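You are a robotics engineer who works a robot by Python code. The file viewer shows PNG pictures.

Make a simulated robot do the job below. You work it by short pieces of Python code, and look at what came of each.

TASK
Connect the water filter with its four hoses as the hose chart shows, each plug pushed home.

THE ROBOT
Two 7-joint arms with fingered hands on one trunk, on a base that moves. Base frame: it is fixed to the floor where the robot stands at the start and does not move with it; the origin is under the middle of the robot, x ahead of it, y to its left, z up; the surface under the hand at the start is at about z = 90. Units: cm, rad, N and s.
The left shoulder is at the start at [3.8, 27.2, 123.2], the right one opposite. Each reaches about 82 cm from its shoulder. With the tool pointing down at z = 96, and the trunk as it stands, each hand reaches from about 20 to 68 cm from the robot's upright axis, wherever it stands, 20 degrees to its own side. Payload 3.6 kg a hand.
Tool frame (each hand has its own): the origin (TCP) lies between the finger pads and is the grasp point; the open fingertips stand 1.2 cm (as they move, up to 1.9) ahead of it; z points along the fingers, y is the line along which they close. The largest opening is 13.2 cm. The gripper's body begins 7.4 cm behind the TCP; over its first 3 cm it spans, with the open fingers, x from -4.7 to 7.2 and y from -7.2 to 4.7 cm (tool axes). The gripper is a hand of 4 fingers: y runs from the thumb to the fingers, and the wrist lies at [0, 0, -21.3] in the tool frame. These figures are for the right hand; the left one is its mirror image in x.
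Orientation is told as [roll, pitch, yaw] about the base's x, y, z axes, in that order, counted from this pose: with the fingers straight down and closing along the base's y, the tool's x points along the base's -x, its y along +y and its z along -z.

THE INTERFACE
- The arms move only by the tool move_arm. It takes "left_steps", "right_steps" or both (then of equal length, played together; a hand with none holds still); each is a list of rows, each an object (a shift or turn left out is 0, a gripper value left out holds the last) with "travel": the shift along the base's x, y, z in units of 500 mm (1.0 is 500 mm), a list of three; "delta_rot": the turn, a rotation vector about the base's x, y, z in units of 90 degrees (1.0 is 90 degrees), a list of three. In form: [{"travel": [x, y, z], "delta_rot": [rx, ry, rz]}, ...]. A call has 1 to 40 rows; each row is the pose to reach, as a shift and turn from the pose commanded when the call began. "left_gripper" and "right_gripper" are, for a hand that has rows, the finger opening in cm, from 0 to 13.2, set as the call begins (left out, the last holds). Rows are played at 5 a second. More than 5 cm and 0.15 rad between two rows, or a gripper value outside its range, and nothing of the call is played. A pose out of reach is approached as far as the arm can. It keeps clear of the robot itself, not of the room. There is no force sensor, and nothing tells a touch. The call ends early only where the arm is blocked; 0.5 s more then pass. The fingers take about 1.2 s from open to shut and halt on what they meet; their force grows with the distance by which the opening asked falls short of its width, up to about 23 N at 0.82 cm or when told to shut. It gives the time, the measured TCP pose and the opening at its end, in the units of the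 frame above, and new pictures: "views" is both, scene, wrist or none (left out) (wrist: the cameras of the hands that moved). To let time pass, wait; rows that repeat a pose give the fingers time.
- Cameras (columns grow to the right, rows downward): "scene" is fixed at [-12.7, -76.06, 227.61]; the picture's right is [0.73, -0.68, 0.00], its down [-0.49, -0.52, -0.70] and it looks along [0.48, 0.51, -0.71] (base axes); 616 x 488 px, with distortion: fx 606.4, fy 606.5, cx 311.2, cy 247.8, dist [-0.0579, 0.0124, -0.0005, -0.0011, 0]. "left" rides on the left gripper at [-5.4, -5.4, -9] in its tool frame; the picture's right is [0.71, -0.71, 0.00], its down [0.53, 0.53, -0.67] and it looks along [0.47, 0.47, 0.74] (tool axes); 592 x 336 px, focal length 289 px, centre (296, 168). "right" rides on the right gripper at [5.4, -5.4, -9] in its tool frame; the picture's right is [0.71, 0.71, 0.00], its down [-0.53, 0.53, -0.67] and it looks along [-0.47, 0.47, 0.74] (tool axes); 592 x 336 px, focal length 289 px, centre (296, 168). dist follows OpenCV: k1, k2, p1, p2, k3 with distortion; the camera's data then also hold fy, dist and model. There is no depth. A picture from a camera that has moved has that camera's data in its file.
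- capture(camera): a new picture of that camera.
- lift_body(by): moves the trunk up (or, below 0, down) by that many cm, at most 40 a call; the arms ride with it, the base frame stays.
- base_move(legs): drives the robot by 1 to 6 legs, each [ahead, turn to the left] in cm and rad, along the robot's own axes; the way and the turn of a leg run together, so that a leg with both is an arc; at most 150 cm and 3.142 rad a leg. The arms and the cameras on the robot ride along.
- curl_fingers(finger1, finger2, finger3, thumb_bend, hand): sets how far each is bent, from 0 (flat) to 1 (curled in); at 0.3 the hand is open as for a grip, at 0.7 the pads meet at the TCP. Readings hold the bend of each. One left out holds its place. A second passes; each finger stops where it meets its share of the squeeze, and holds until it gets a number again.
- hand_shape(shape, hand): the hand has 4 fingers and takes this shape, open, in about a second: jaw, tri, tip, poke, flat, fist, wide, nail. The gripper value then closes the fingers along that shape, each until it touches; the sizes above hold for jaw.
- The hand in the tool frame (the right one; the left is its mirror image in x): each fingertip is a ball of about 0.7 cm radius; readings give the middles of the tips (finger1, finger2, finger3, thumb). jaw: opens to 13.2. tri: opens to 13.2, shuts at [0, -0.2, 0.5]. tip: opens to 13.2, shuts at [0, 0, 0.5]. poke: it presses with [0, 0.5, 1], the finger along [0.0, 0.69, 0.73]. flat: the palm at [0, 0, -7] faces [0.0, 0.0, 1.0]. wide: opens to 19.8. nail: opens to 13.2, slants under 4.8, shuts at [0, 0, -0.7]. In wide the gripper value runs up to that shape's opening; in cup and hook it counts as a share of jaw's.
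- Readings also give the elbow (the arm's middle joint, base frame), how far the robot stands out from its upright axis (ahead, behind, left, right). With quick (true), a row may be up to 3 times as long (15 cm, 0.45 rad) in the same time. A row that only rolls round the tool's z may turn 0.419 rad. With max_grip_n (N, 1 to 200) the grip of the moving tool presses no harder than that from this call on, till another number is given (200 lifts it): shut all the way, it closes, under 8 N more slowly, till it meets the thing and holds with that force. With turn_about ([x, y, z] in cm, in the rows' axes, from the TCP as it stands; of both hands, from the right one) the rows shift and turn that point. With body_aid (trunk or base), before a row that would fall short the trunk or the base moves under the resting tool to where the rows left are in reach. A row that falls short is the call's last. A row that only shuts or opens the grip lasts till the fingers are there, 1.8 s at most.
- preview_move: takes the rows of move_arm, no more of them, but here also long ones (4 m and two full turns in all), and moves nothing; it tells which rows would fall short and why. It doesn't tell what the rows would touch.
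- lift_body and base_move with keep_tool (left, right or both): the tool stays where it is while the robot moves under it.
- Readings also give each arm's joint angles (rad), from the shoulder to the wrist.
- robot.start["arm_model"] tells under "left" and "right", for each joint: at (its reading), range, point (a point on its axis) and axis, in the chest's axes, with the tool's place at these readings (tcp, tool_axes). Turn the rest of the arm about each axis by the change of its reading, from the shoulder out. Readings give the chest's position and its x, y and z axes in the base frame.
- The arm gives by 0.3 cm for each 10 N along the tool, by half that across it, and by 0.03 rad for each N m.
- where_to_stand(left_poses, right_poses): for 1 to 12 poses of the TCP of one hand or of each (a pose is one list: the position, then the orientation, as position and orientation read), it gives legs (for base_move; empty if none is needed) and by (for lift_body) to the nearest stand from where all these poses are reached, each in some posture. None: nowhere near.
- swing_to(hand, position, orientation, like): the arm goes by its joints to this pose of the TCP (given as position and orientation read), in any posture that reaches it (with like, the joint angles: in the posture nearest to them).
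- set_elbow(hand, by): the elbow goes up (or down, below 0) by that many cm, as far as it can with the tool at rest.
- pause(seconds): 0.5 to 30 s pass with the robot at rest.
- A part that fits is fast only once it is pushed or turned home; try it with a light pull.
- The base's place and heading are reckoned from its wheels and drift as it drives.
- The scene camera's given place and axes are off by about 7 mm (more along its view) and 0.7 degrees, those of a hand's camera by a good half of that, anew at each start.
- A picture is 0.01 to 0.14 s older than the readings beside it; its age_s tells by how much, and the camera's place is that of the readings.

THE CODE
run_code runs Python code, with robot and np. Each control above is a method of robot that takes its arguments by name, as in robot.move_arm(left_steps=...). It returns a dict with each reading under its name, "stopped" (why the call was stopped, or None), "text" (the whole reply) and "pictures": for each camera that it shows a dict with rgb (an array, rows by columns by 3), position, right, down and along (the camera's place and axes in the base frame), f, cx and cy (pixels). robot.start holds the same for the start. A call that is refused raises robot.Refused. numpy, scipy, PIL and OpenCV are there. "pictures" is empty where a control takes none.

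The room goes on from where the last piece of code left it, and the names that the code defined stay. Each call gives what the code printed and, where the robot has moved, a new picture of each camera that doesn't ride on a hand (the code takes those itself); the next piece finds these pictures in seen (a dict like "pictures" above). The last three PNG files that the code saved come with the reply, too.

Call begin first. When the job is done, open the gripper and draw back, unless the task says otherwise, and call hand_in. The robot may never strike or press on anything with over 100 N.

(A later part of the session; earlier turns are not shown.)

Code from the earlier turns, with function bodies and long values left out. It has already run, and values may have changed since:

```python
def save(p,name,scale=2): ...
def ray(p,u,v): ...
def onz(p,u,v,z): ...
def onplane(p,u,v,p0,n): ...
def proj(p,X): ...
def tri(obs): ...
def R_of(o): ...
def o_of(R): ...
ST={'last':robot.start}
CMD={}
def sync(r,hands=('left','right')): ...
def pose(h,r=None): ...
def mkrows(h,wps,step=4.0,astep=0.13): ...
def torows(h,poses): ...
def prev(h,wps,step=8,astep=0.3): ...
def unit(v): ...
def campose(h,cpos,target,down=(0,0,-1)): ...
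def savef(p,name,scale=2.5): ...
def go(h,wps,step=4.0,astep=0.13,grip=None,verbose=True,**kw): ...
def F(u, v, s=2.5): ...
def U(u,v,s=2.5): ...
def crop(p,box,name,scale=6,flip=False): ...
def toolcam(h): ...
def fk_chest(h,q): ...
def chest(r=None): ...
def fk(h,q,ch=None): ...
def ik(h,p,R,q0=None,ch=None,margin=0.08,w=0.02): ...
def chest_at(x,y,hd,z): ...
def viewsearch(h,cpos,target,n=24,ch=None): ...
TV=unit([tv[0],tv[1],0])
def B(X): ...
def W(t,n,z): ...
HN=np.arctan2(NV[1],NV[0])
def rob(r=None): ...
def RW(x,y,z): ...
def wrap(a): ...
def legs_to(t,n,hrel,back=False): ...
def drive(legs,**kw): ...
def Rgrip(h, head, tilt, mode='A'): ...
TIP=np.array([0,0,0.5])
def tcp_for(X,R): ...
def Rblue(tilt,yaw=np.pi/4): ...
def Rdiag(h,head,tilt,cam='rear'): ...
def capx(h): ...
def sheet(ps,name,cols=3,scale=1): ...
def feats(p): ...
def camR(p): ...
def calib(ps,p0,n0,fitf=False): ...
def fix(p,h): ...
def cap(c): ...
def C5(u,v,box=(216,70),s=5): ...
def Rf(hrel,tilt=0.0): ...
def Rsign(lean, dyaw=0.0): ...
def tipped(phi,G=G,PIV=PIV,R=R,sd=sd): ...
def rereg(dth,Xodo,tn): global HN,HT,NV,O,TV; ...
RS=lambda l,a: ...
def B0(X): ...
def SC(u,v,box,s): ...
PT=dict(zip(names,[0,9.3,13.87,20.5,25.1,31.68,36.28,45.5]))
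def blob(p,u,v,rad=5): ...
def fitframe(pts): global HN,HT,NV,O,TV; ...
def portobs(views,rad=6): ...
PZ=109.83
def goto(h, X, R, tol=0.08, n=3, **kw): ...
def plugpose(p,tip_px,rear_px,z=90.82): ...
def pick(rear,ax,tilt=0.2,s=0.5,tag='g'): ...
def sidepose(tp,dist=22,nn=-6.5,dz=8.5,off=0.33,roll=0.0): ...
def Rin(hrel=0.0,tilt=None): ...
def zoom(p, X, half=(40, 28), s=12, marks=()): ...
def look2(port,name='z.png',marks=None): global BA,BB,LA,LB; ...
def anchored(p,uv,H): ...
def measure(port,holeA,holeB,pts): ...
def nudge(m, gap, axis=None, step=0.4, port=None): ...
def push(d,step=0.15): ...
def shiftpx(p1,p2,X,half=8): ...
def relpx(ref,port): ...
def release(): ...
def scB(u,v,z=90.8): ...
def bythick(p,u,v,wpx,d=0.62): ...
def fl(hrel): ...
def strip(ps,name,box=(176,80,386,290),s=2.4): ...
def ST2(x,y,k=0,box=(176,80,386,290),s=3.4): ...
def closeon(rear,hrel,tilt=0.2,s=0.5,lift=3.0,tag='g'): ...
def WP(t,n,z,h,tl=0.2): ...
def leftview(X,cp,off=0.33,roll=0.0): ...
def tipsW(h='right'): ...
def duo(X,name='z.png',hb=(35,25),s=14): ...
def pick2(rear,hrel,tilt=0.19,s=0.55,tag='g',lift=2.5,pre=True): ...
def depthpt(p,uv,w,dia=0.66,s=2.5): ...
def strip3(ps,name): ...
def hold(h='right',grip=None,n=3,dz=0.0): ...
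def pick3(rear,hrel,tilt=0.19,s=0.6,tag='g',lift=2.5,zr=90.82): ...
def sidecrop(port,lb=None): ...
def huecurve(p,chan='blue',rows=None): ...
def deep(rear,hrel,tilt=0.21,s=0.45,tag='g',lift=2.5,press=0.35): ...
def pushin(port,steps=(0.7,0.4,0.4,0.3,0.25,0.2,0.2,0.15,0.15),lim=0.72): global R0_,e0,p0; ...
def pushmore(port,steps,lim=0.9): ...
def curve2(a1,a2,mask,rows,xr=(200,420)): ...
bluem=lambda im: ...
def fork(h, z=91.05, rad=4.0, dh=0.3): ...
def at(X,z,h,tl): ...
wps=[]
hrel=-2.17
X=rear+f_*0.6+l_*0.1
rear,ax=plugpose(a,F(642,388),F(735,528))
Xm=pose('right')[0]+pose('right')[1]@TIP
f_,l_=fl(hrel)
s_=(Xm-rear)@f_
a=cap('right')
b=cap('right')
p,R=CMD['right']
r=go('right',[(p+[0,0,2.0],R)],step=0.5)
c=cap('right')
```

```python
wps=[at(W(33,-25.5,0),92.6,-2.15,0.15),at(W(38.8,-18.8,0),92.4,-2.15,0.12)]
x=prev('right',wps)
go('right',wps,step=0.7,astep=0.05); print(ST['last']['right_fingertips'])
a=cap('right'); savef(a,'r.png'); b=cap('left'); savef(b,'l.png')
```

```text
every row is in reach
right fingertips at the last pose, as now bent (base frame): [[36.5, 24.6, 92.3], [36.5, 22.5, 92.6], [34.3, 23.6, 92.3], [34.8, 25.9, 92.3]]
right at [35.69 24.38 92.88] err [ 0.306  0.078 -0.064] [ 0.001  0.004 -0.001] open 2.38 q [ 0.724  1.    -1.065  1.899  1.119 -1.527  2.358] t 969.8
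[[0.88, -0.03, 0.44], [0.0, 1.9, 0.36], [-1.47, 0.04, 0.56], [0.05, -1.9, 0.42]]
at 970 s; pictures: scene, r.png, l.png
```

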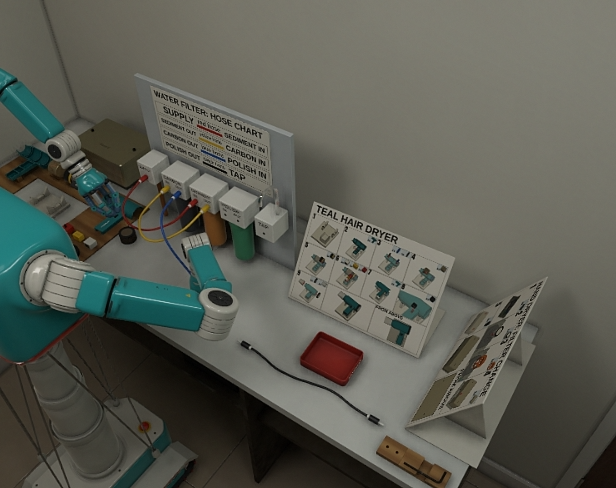

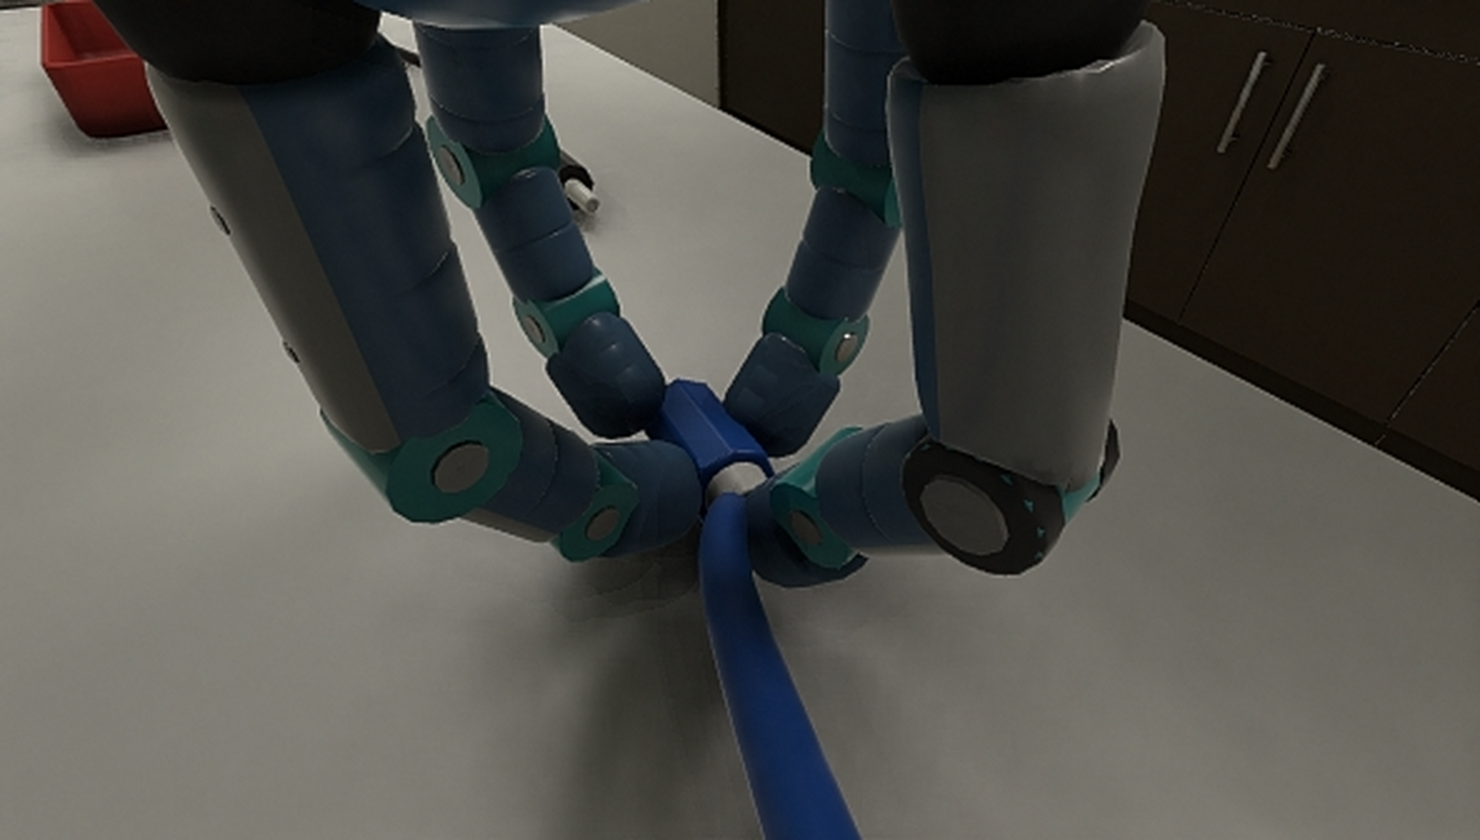

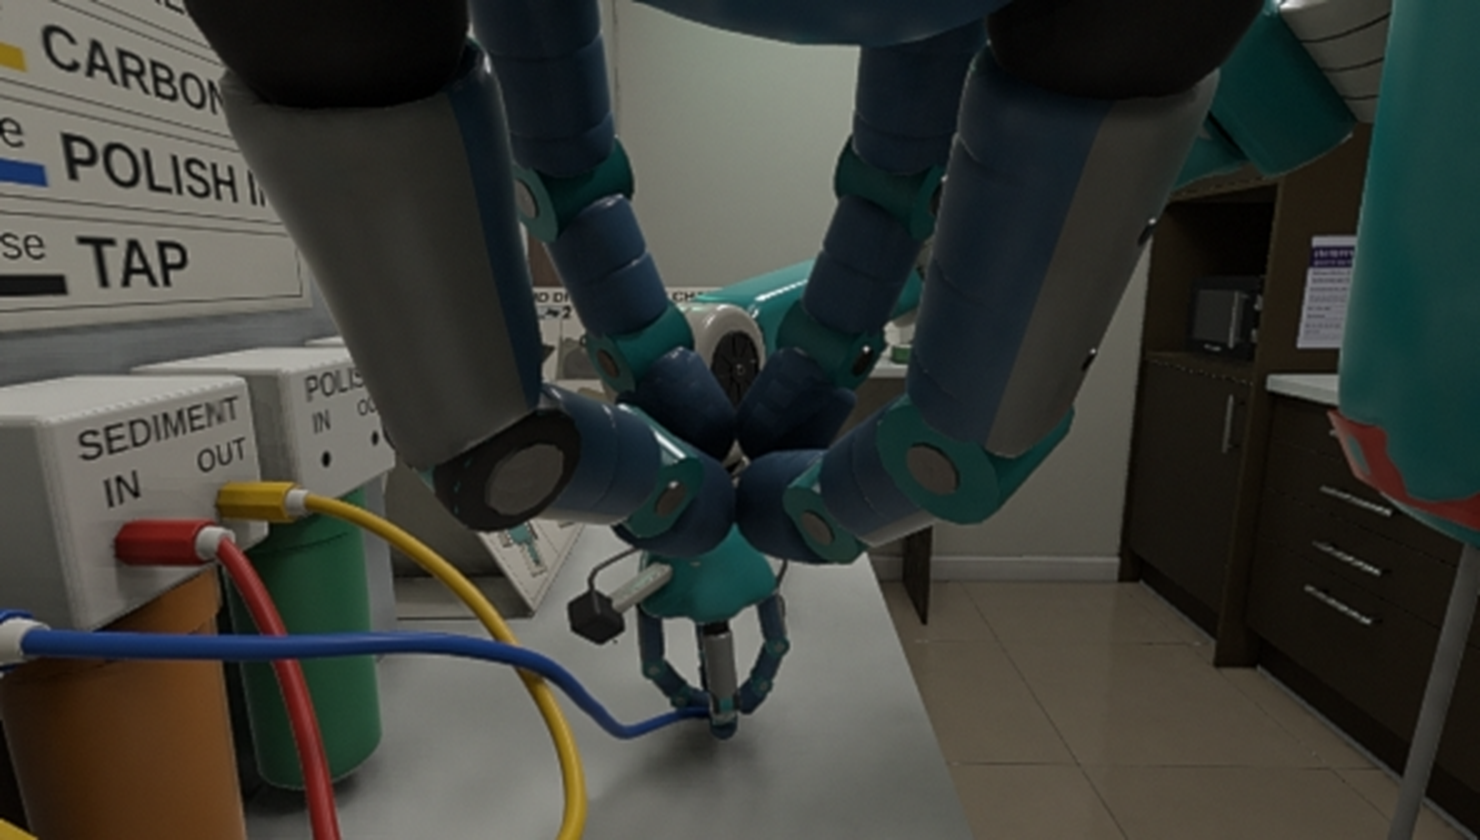

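```python
go('right',[at(W(38.8,-18.8,0),91.35,-2.15,0.12)],step=0.3,verbose=False)
hold(grip=5.5,n=6,dz=0.2); a=cap('right')
r=robot.pause(seconds=2.0); ST['last']=r
b=cap('right'); savef(a,'r1.png'); savef(b,'r.png')
```

```text
at 974 s; pictures: scene, r1.png, r.png
```

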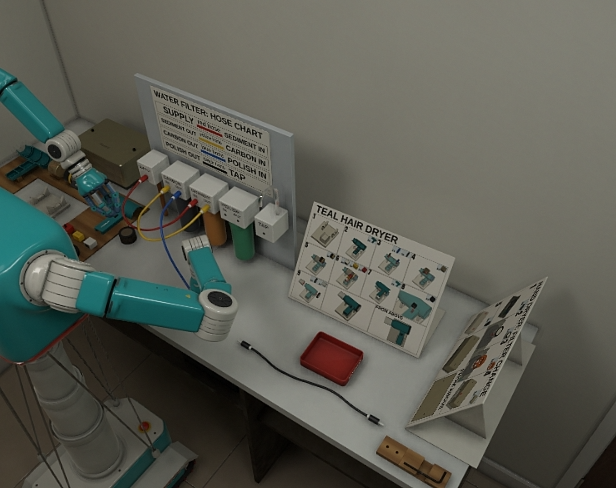

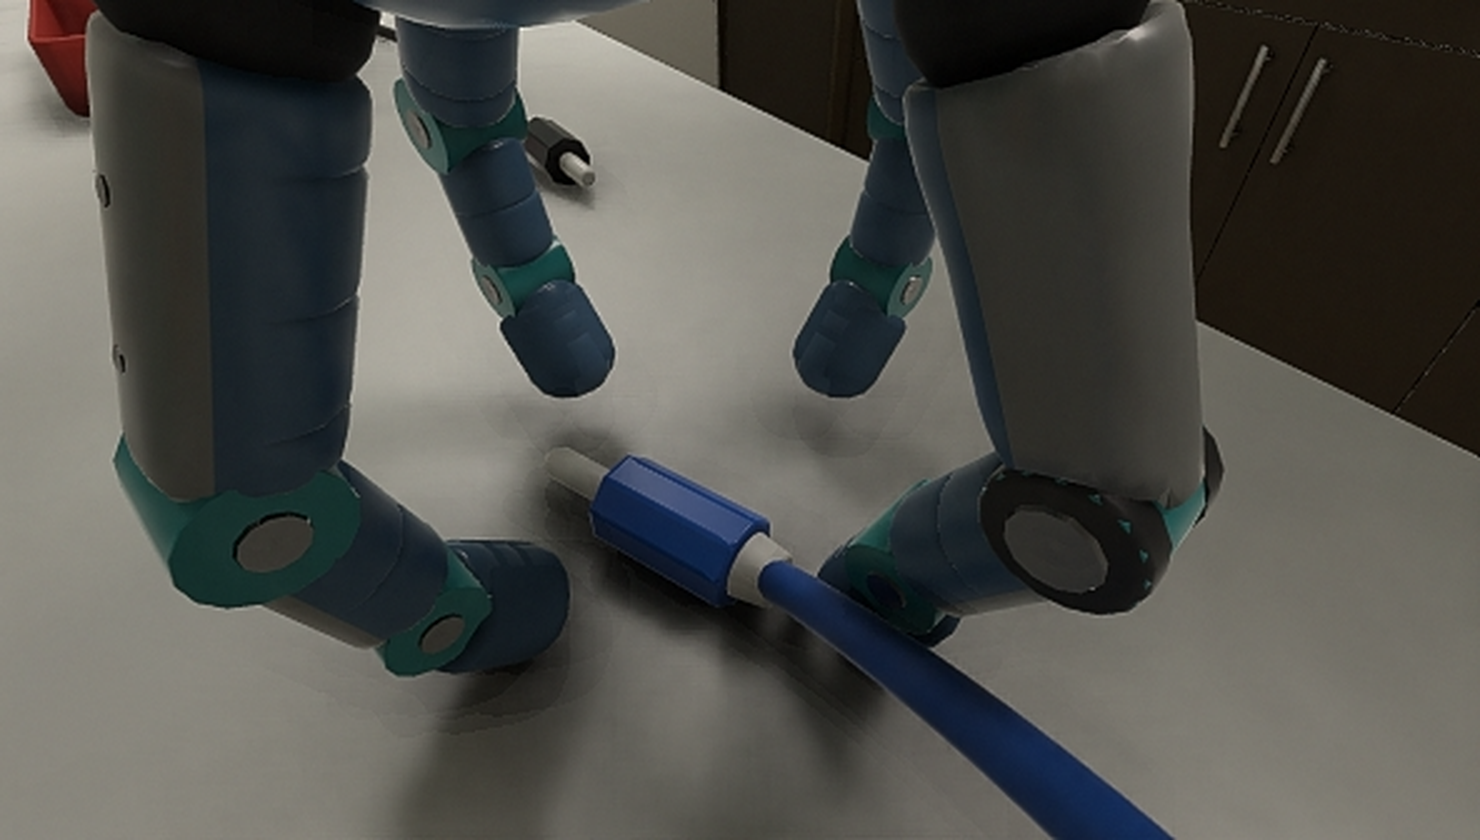

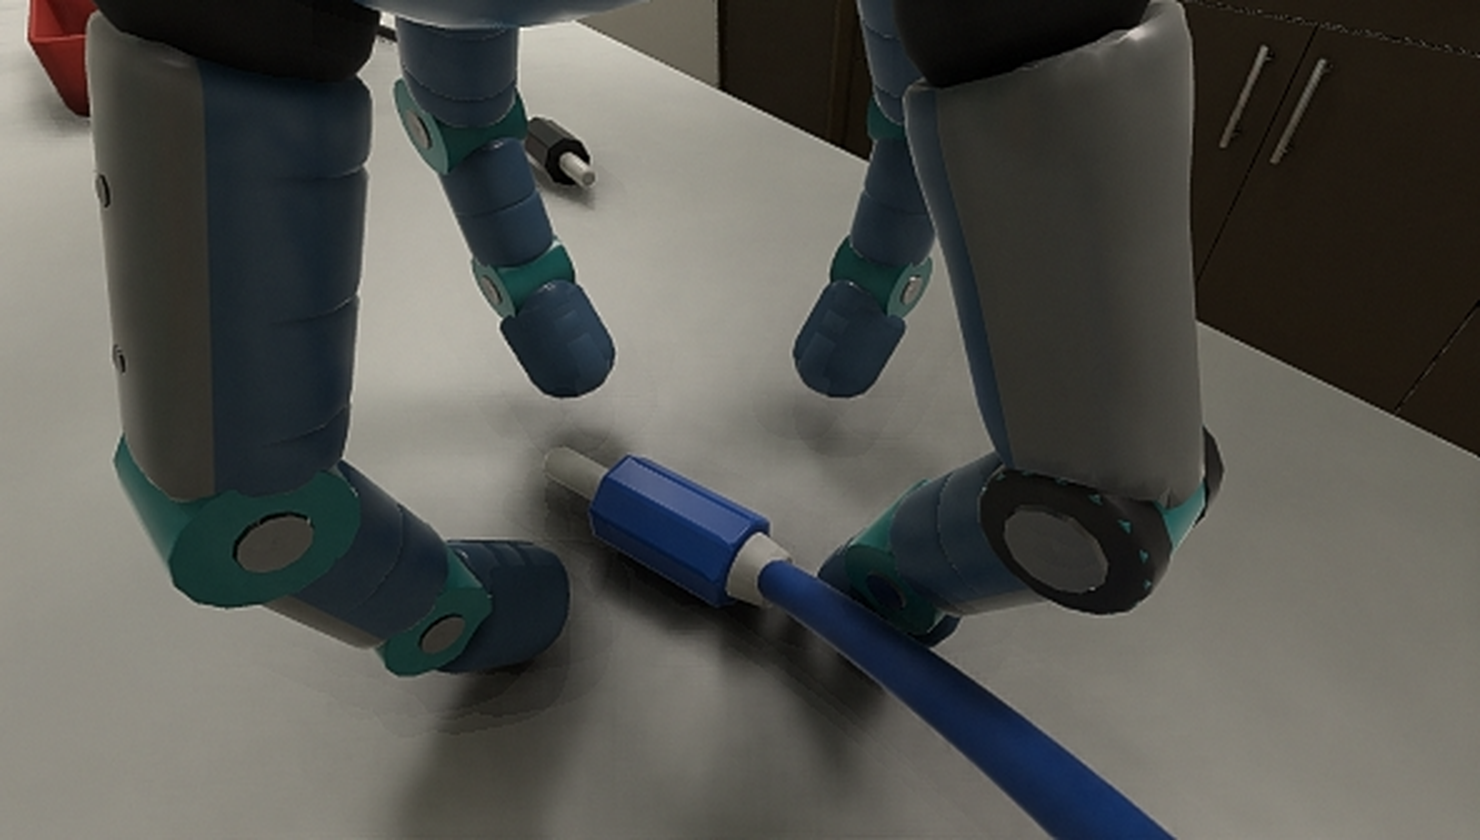

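```python
rear,ax=plugpose(b,F(556,462),F(775,581)); h0=wrap(np.arctan2(ax[1],ax[0])-HN)
hrel=-1.3; f_,l_=fl(hrel); X=rear+f_*0.5
go('right',[at(X,91.7,hrel,0.15)],step=0.3,astep=0.06)
r=robot.pause(seconds=1.5); ST['last']=r
b=cap('right'); savef(b,'r.png')
```

```text
plug rear [ 36.464 -18.572  90.82 ] len 4.53 hrel -1.176
right at [35.61 26.15 92.14] err [ 0.365 -0.049 -0.102] [-0.    -0.    -0.001] open 5.54 q [ 0.822  0.986 -1.237  1.96   1.007 -1.456  1.676] t 977.5
at 979 s; pictures: scene, r.png
```

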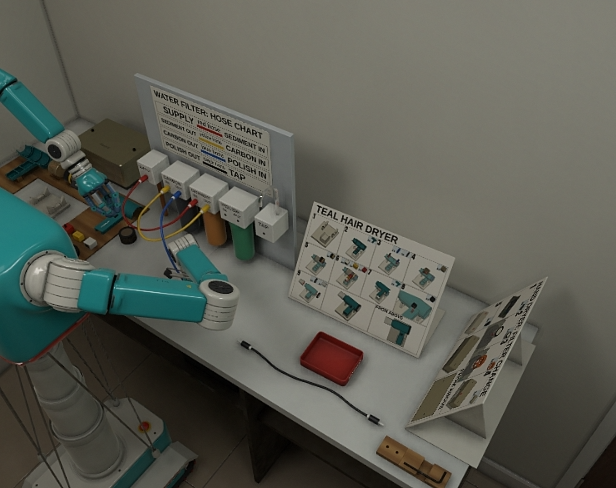

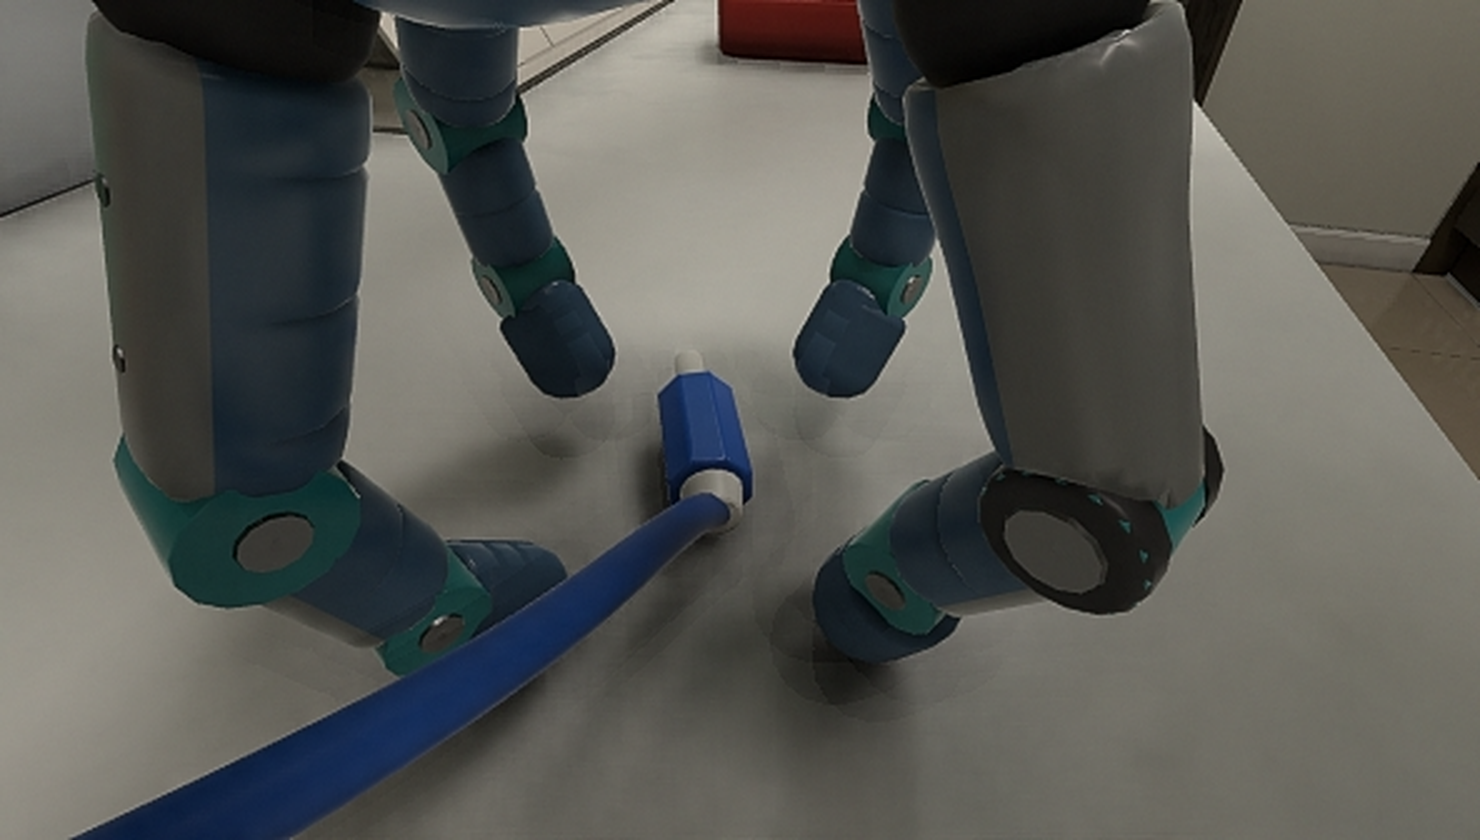

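```python
rear,ax=plugpose(b,F(688,361),F(716,514)); h0=wrap(np.arctan2(ax[1],ax[0])-HN)
hrel=h0-0.03; f_,l_=fl(hrel); X=rear+f_*0.95
go('right',[at(X,91.6,hrel,0.22)],step=0.2,astep=0.05,grip=3.2,verbose=False)
goto('right',[X[0],X[1],91.4],Rin(hrel,0.22),step=0.2,n=1)
a=cap('right'); savef(a,'r.png'); print(tipsW())
```

```text
plug rear [ 36.548 -18.773  90.82 ] len 4.52 hrel -1.145
right tips at [ 37.376 -18.428  91.482] err [-0.033  0.041  0.082] ang [ 0.003 -0.002  0.001] open 3.2 q [ 0.84  0.98 -1.28  1.99  0.93 -1.48  1.61] t 981.3
[[ 35.29  -17.501  91.129]
 [ 38.214 -16.345  91.879]
 [ 39.479 -19.257  91.786]
 [ 36.582 -20.547  91.193]]
at 981 s; pictures: scene, r.png
```

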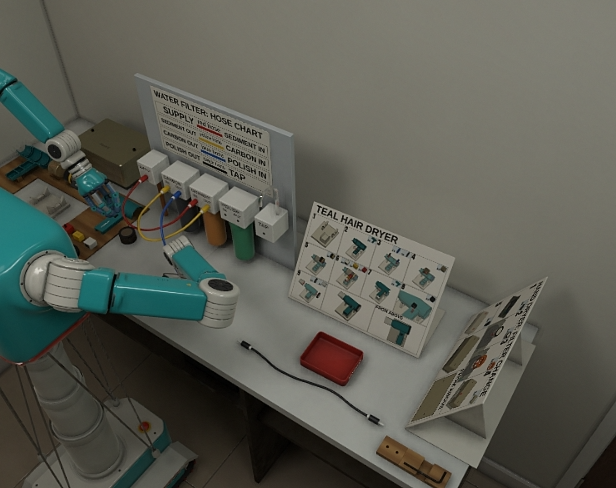

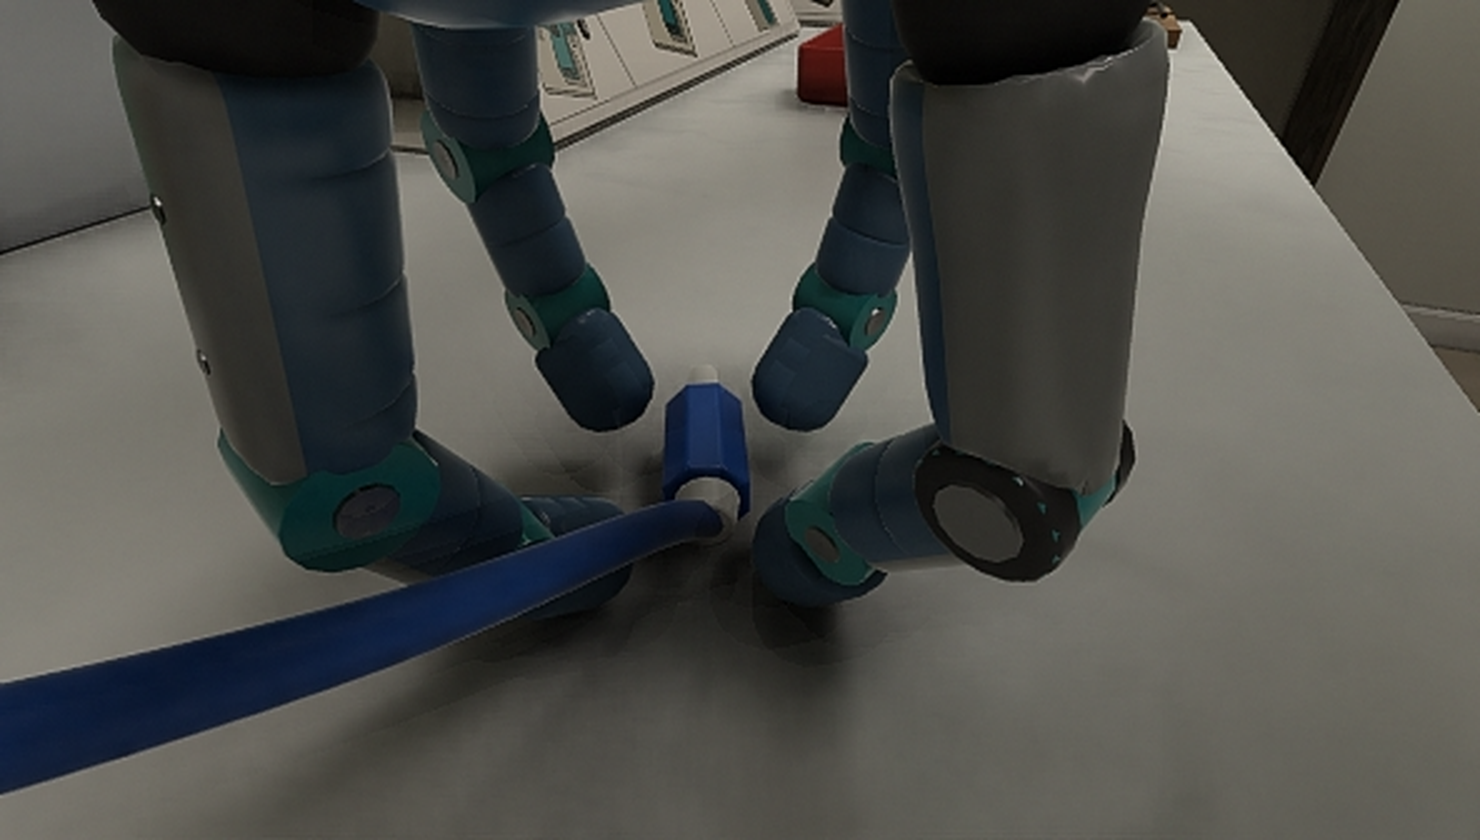

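```python
hold(dz=-0.35,n=2); hold(dz=-0.35,n=3); print(tipsW()[:,2]); a=cap('right')
hold(grip=0,dz=-0.1,n=6); print(ST['last']['right_fingertips'],tipsW()[:,2]); b=cap('right')
p,R=CMD['right']; r=go('right',[(p+[0,0,2.0],R)],step=0.5); print(r['right_fingertips']); c=cap('right')
strip3([a,b,c],'g.png')
```

```text
[90.866 91.534 91.437 90.793]
[[0.75, -0.03, 0.36], [0.06, 1.53, 0.42], [-1.72, 0.0, 0.33], [0.01, -1.19, 0.32]] [90.802 91.089 91.205 90.771]
right at [35.48 25.94 93.14] err [ 0.177  0.018 -0.163] [ 0.005 -0.001 -0.   ] open 1.91 q [ 0.864  0.997 -1.286  2.012  0.96  -1.491  1.62 ] t 985.5
[[0.75, -0.03, 0.36], [0.06, 1.53, 0.42], [-1.72, 0.0, 0.33], [0.07, -1.3, 0.22]]
at 985 s; pictures: scene, g.png
```

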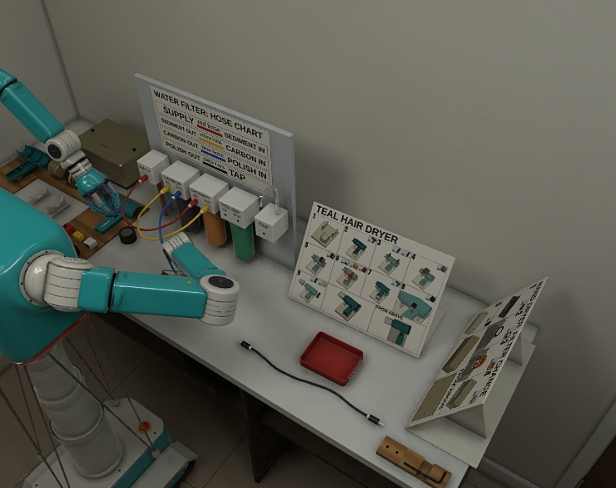

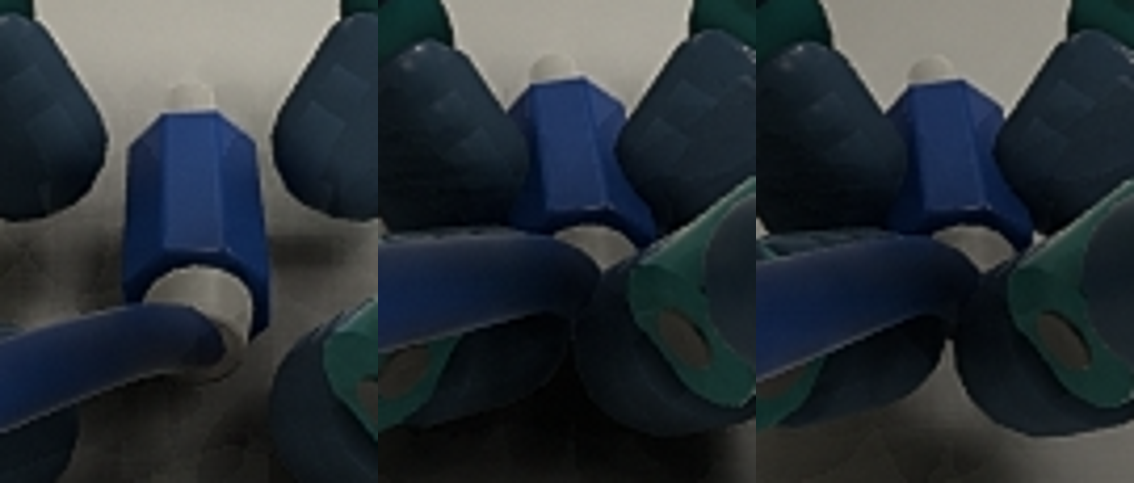

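```python
pl,Rl=CMD['left']; p,R_=sidepose(PT['PIN'],dist=21,nn=-10,dz=8.5); print(B(p))
x=prev('left',[(pl+[0,0,5],Rl),(p+[0,0,3]-TV*5,R_),(p,R_)])
go('left',[(pl+[0,0,5],Rl),(p+[0,0,3]-TV*5,R_),(p,R_)],step=2.5)
go('right',[WP(37,-19,99,-1.1,0.22),WP(35.5,-18.5,105,-0.8,0.22),WP(33,-16,109.5,-0.4,0.22),WP(31.9,-11,110.1,-0.15,0.24)],step=1.2,astep=0.07)
print(ST['last']['right_fingertips'])
a=cap('right'); savef(a,'r.png')
```

```text
[ 21.506  -5.357 117.693]
every row is in reach
left fingertips at the last pose, as now bent (base frame): [[44.6, 44.1, 116.7], [45.1, 43.3, 117.6], [46.1, 44.2, 117.6], [45.6, 44.9, 116.7]]
left at [ 45.13  44.41 117.47] err [ 0.512  0.138 -0.223] [-0.003  0.     0.001] open 0.37 q [ 2.035  0.367 -2.007  1.45   2.288 -0.178 -0.852] t 988.5
right at [ 41.72  32.78 110.37] err [ 0.273 -0.056 -0.216] [ 0.004  0.002 -0.002] open 1.91 q [ 1.208  1.063 -1.134  2.032  1.286 -1.506  0.572] t 993.5
[[0.75, -0.03, 0.36], [0.01, 1.35, 0.38], [-1.72, 0.0, 0.33], [0.07, -1.3, 0.22]]
at 993 s; pictures: scene, r.png
```

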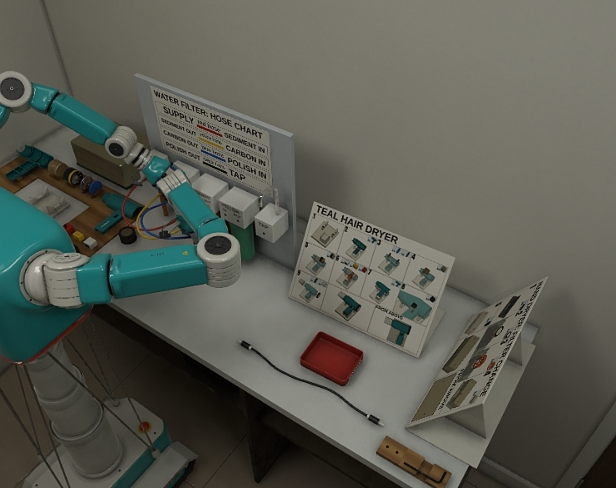

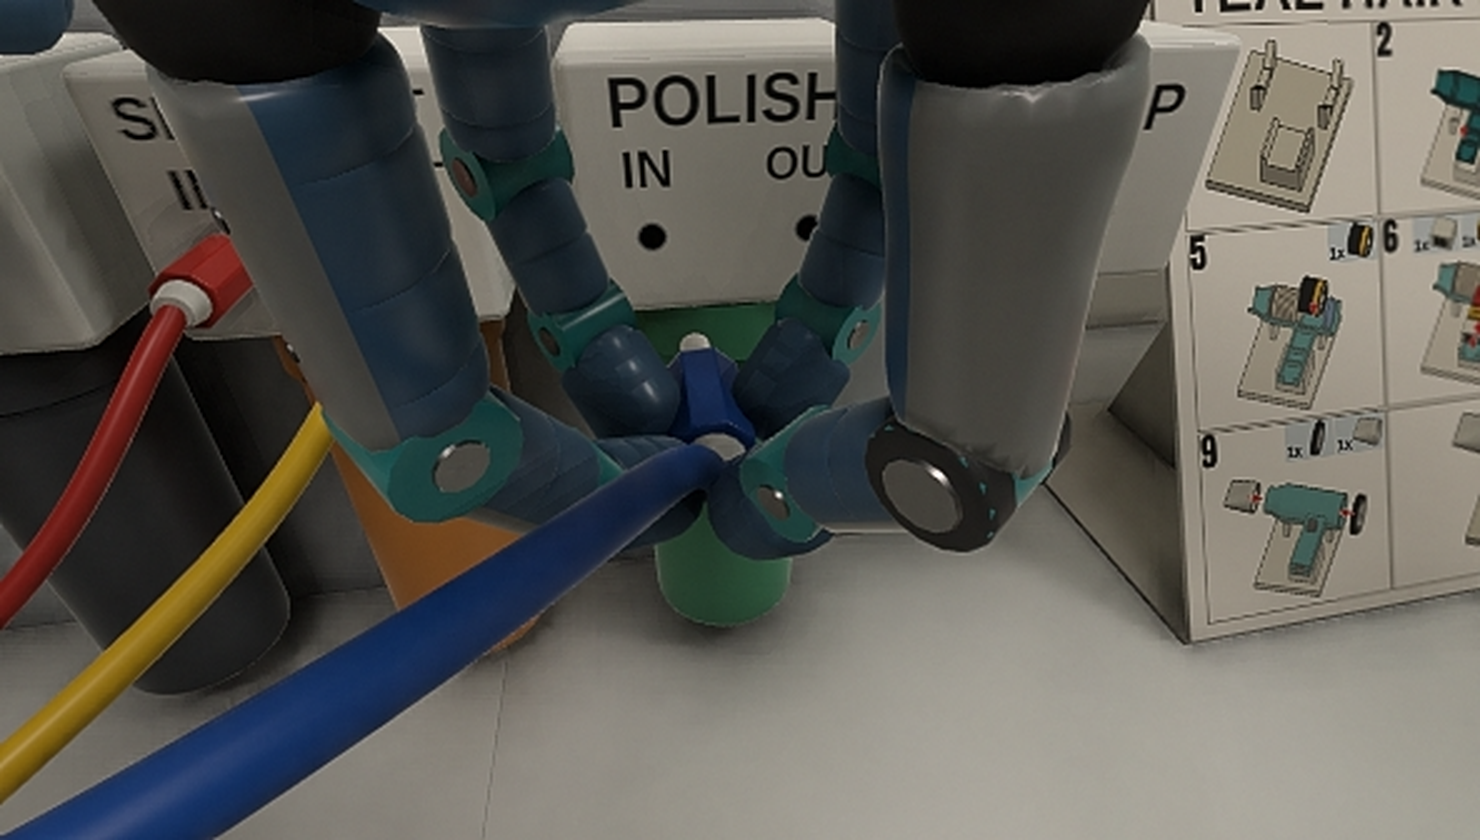

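```python
goto('right',W(PT['PIN']+0.25,-5.2,PZ+0.35),Rin(-0.15,0.26),step=1.0)
look2('PIN')
```

```text
right tips at [ 31.978  -5.103 110.286] err [ 0.108 -0.03   0.107] ang [-0.001  0.003  0.005] open 1.91 q [ 1.25  0.98 -1.14  1.81  1.28 -1.48  0.43] t 996.6
at 997 s; pictures: scene, z.png
```

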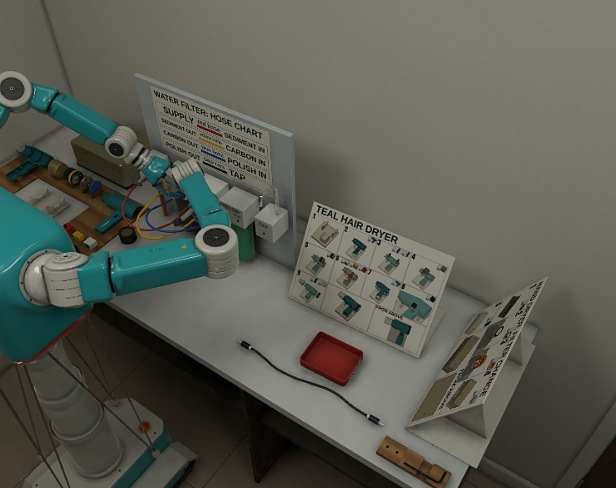

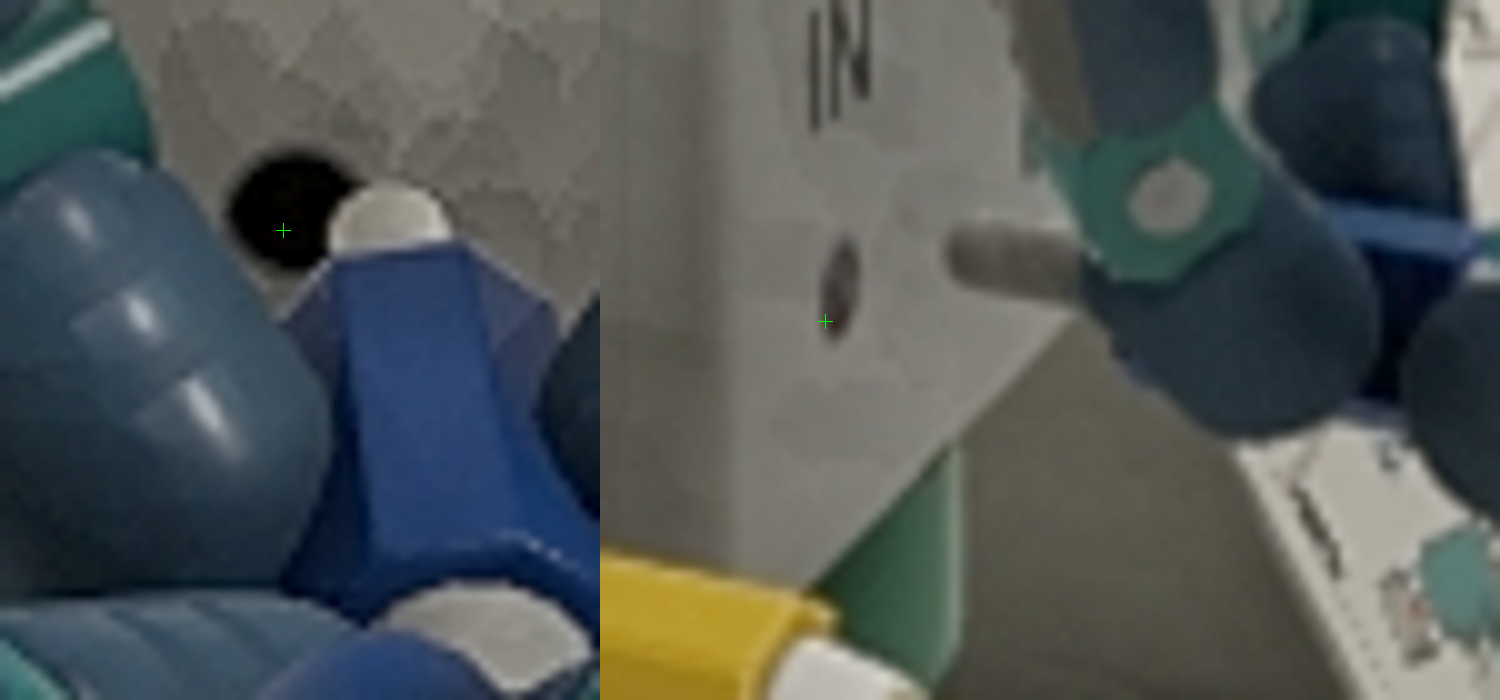

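```python
m=measure('PIN',(298,210),(840,287),dict(tip=((390,236),(953,256)),base=((415,375),(1130,272)),rear=((475,690),(1478,308))))
```

```text
tip t,n,z from hole [ 0.46 -0.81  0.22] | full tri [ 0.46 -0.81  0.21] [0.01 0.01]
base t,n,z from hole [ 0.45 -2.33  0.3 ] | full tri [ 0.45 -2.35  0.26] [0.05 0.05]
rear t,n,z from hole [ 0.43 -5.1   0.42] | full tri [ 0.43 -5.14  0.35] [0.07 0.07]
at 997 s; pictures: none, as the robot has not moved
```

```python
nudge(np.array([0.46,-0.81,0.21]),0.3,axis=[0.005,1,-0.04],port='PIN')
look2('PIN')
```

```text
right at [ 47.54  34.68 110.3 ] err [ 0.286 -0.084 -0.201] [-0.004  0.    -0.   ] open 1.91 q [ 1.237  0.967 -1.148  1.82   1.222 -1.464  0.456] t 997.9
at 998 s; pictures: scene, z.png
```

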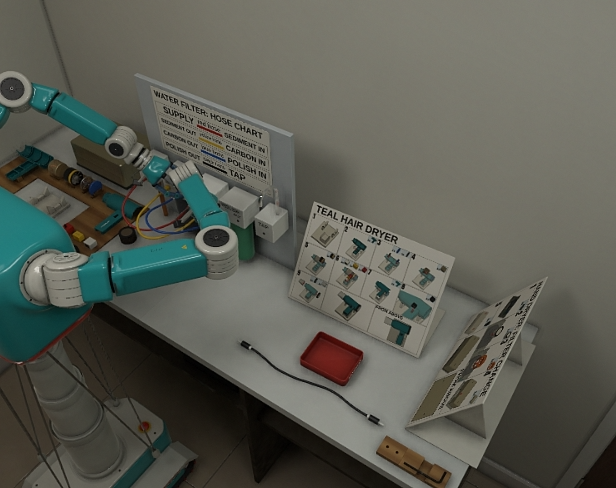

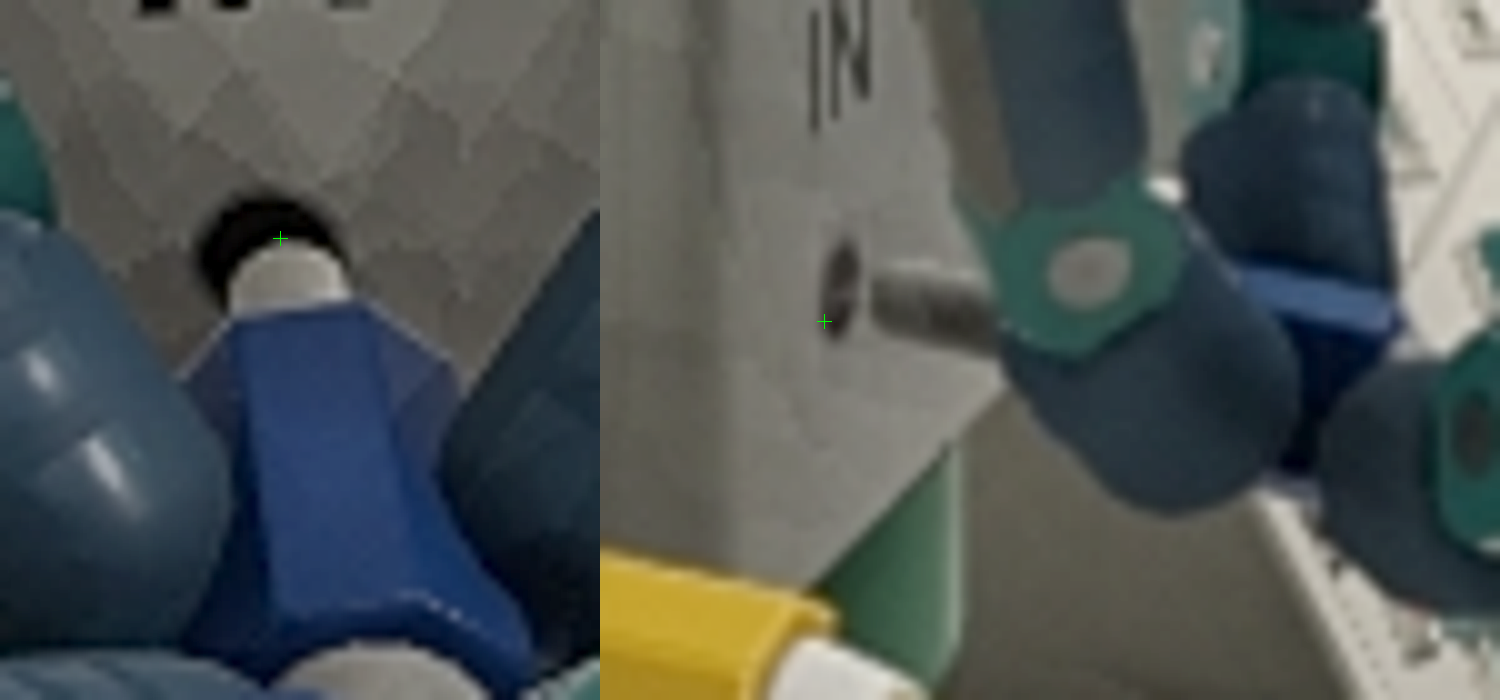

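```python
m=measure('PIN',(270,255),(841,290),dict(tip=((288,294),(877,298)),rear=((375,750),(1405,385))))
nudge(m['tip'],-m['tip'][1],port='PIN')
pushin('PIN',lim=0.68)
look2('PIN')
```

```text
tip t,n,z from hole [ 0.07 -0.29 -0.05] | full tri [ 0.07 -0.3  -0.07] [0.03 0.03]
rear t,n,z from hole [ 0.05 -4.62 -0.09] | full tri [ 0.05 -4.64 -0.13] [0.05 0.05]
right at [ 47.57  34.91 110.42] err [ 0.333  0.076 -0.129] [-0.004  0.    -0.   ] open 1.91 q [ 1.239  0.965 -1.148  1.817  1.223 -1.466  0.454] t 998.8
cmd 0.7 real 0.52 lag [ 0.11 -0.18 -0.08] [-0.004  0.    -0.   ]
cmd 1.1 real 0.89 lag [ 0.07 -0.21 -0.09] [-0.005  0.004  0.   ]
cmd 1.5 real 1.14 lag [ 0.09 -0.36  0.03] [-0.005  0.004  0.   ]
cmd 1.8 real 1.2 lag [ 0.07 -0.6   0.02] [-0.005  0.006 -0.001]
cmd 2.05 real 1.27 lag [ 0.09 -0.78 -0.01] [-0.004  0.01  -0.   ]
at 1003 s; pictures: scene, z1.png, z.png
```

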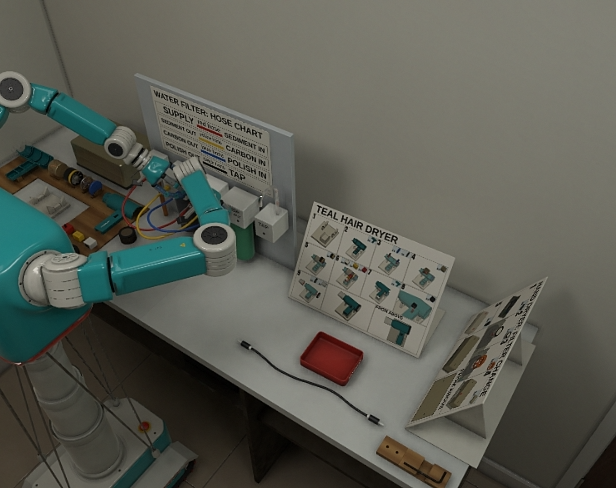

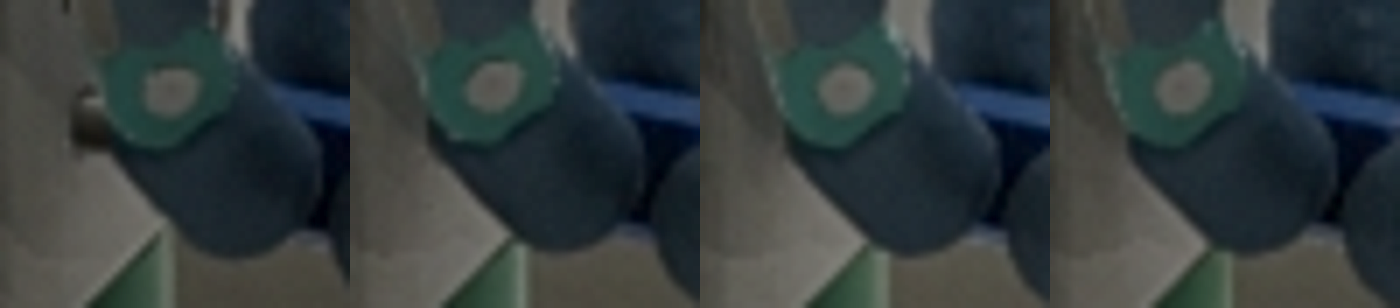

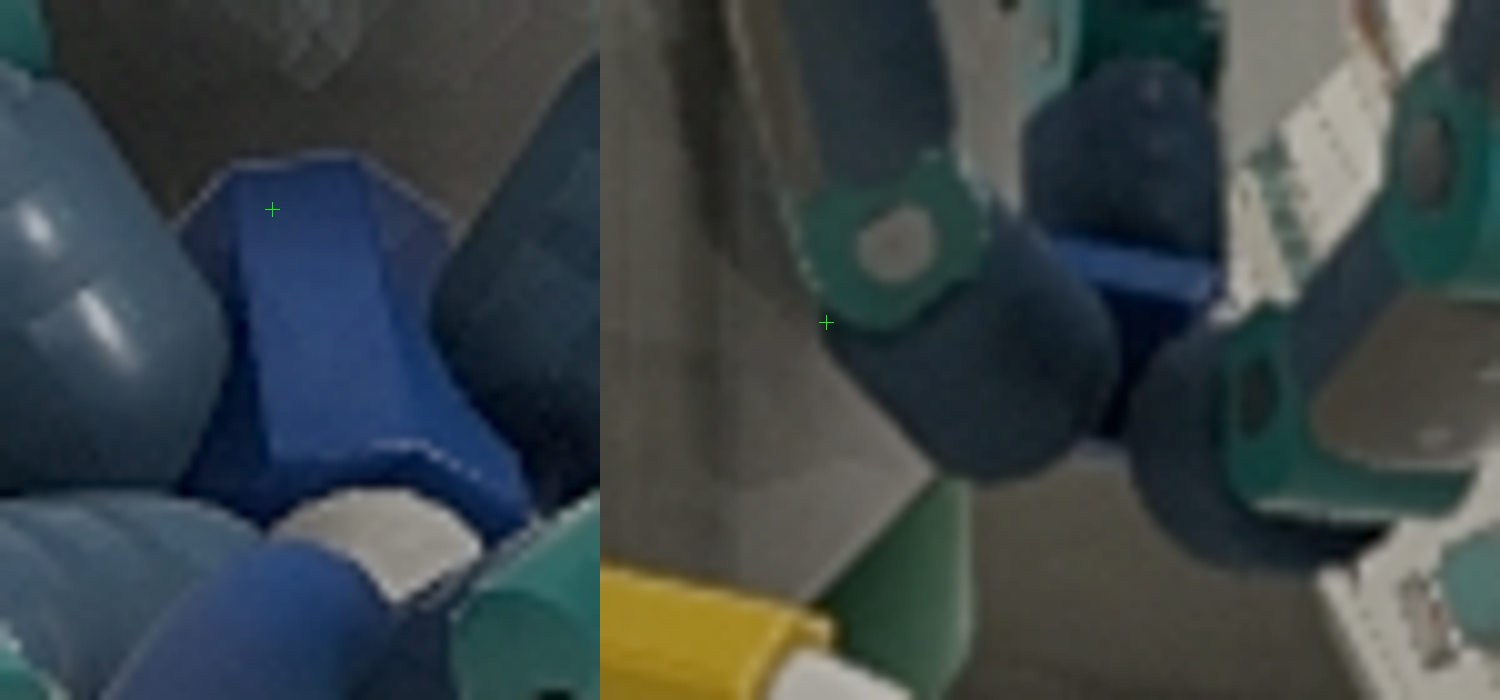

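```python
pushmore('PIN',(0.12,0.12,0.12,0.12),lim=0.9)
look2('PIN')
```

```text
cmd 2.17 real 1.31 lag [ 0.09 -0.86 -0.01] [-0.005  0.011 -0.001]
cmd 2.29 real 1.36 lag [ 0.17 -0.93 -0.12] [-0.008  0.012 -0.001]
at 1005 s; pictures: scene, z1.png, z.png
```

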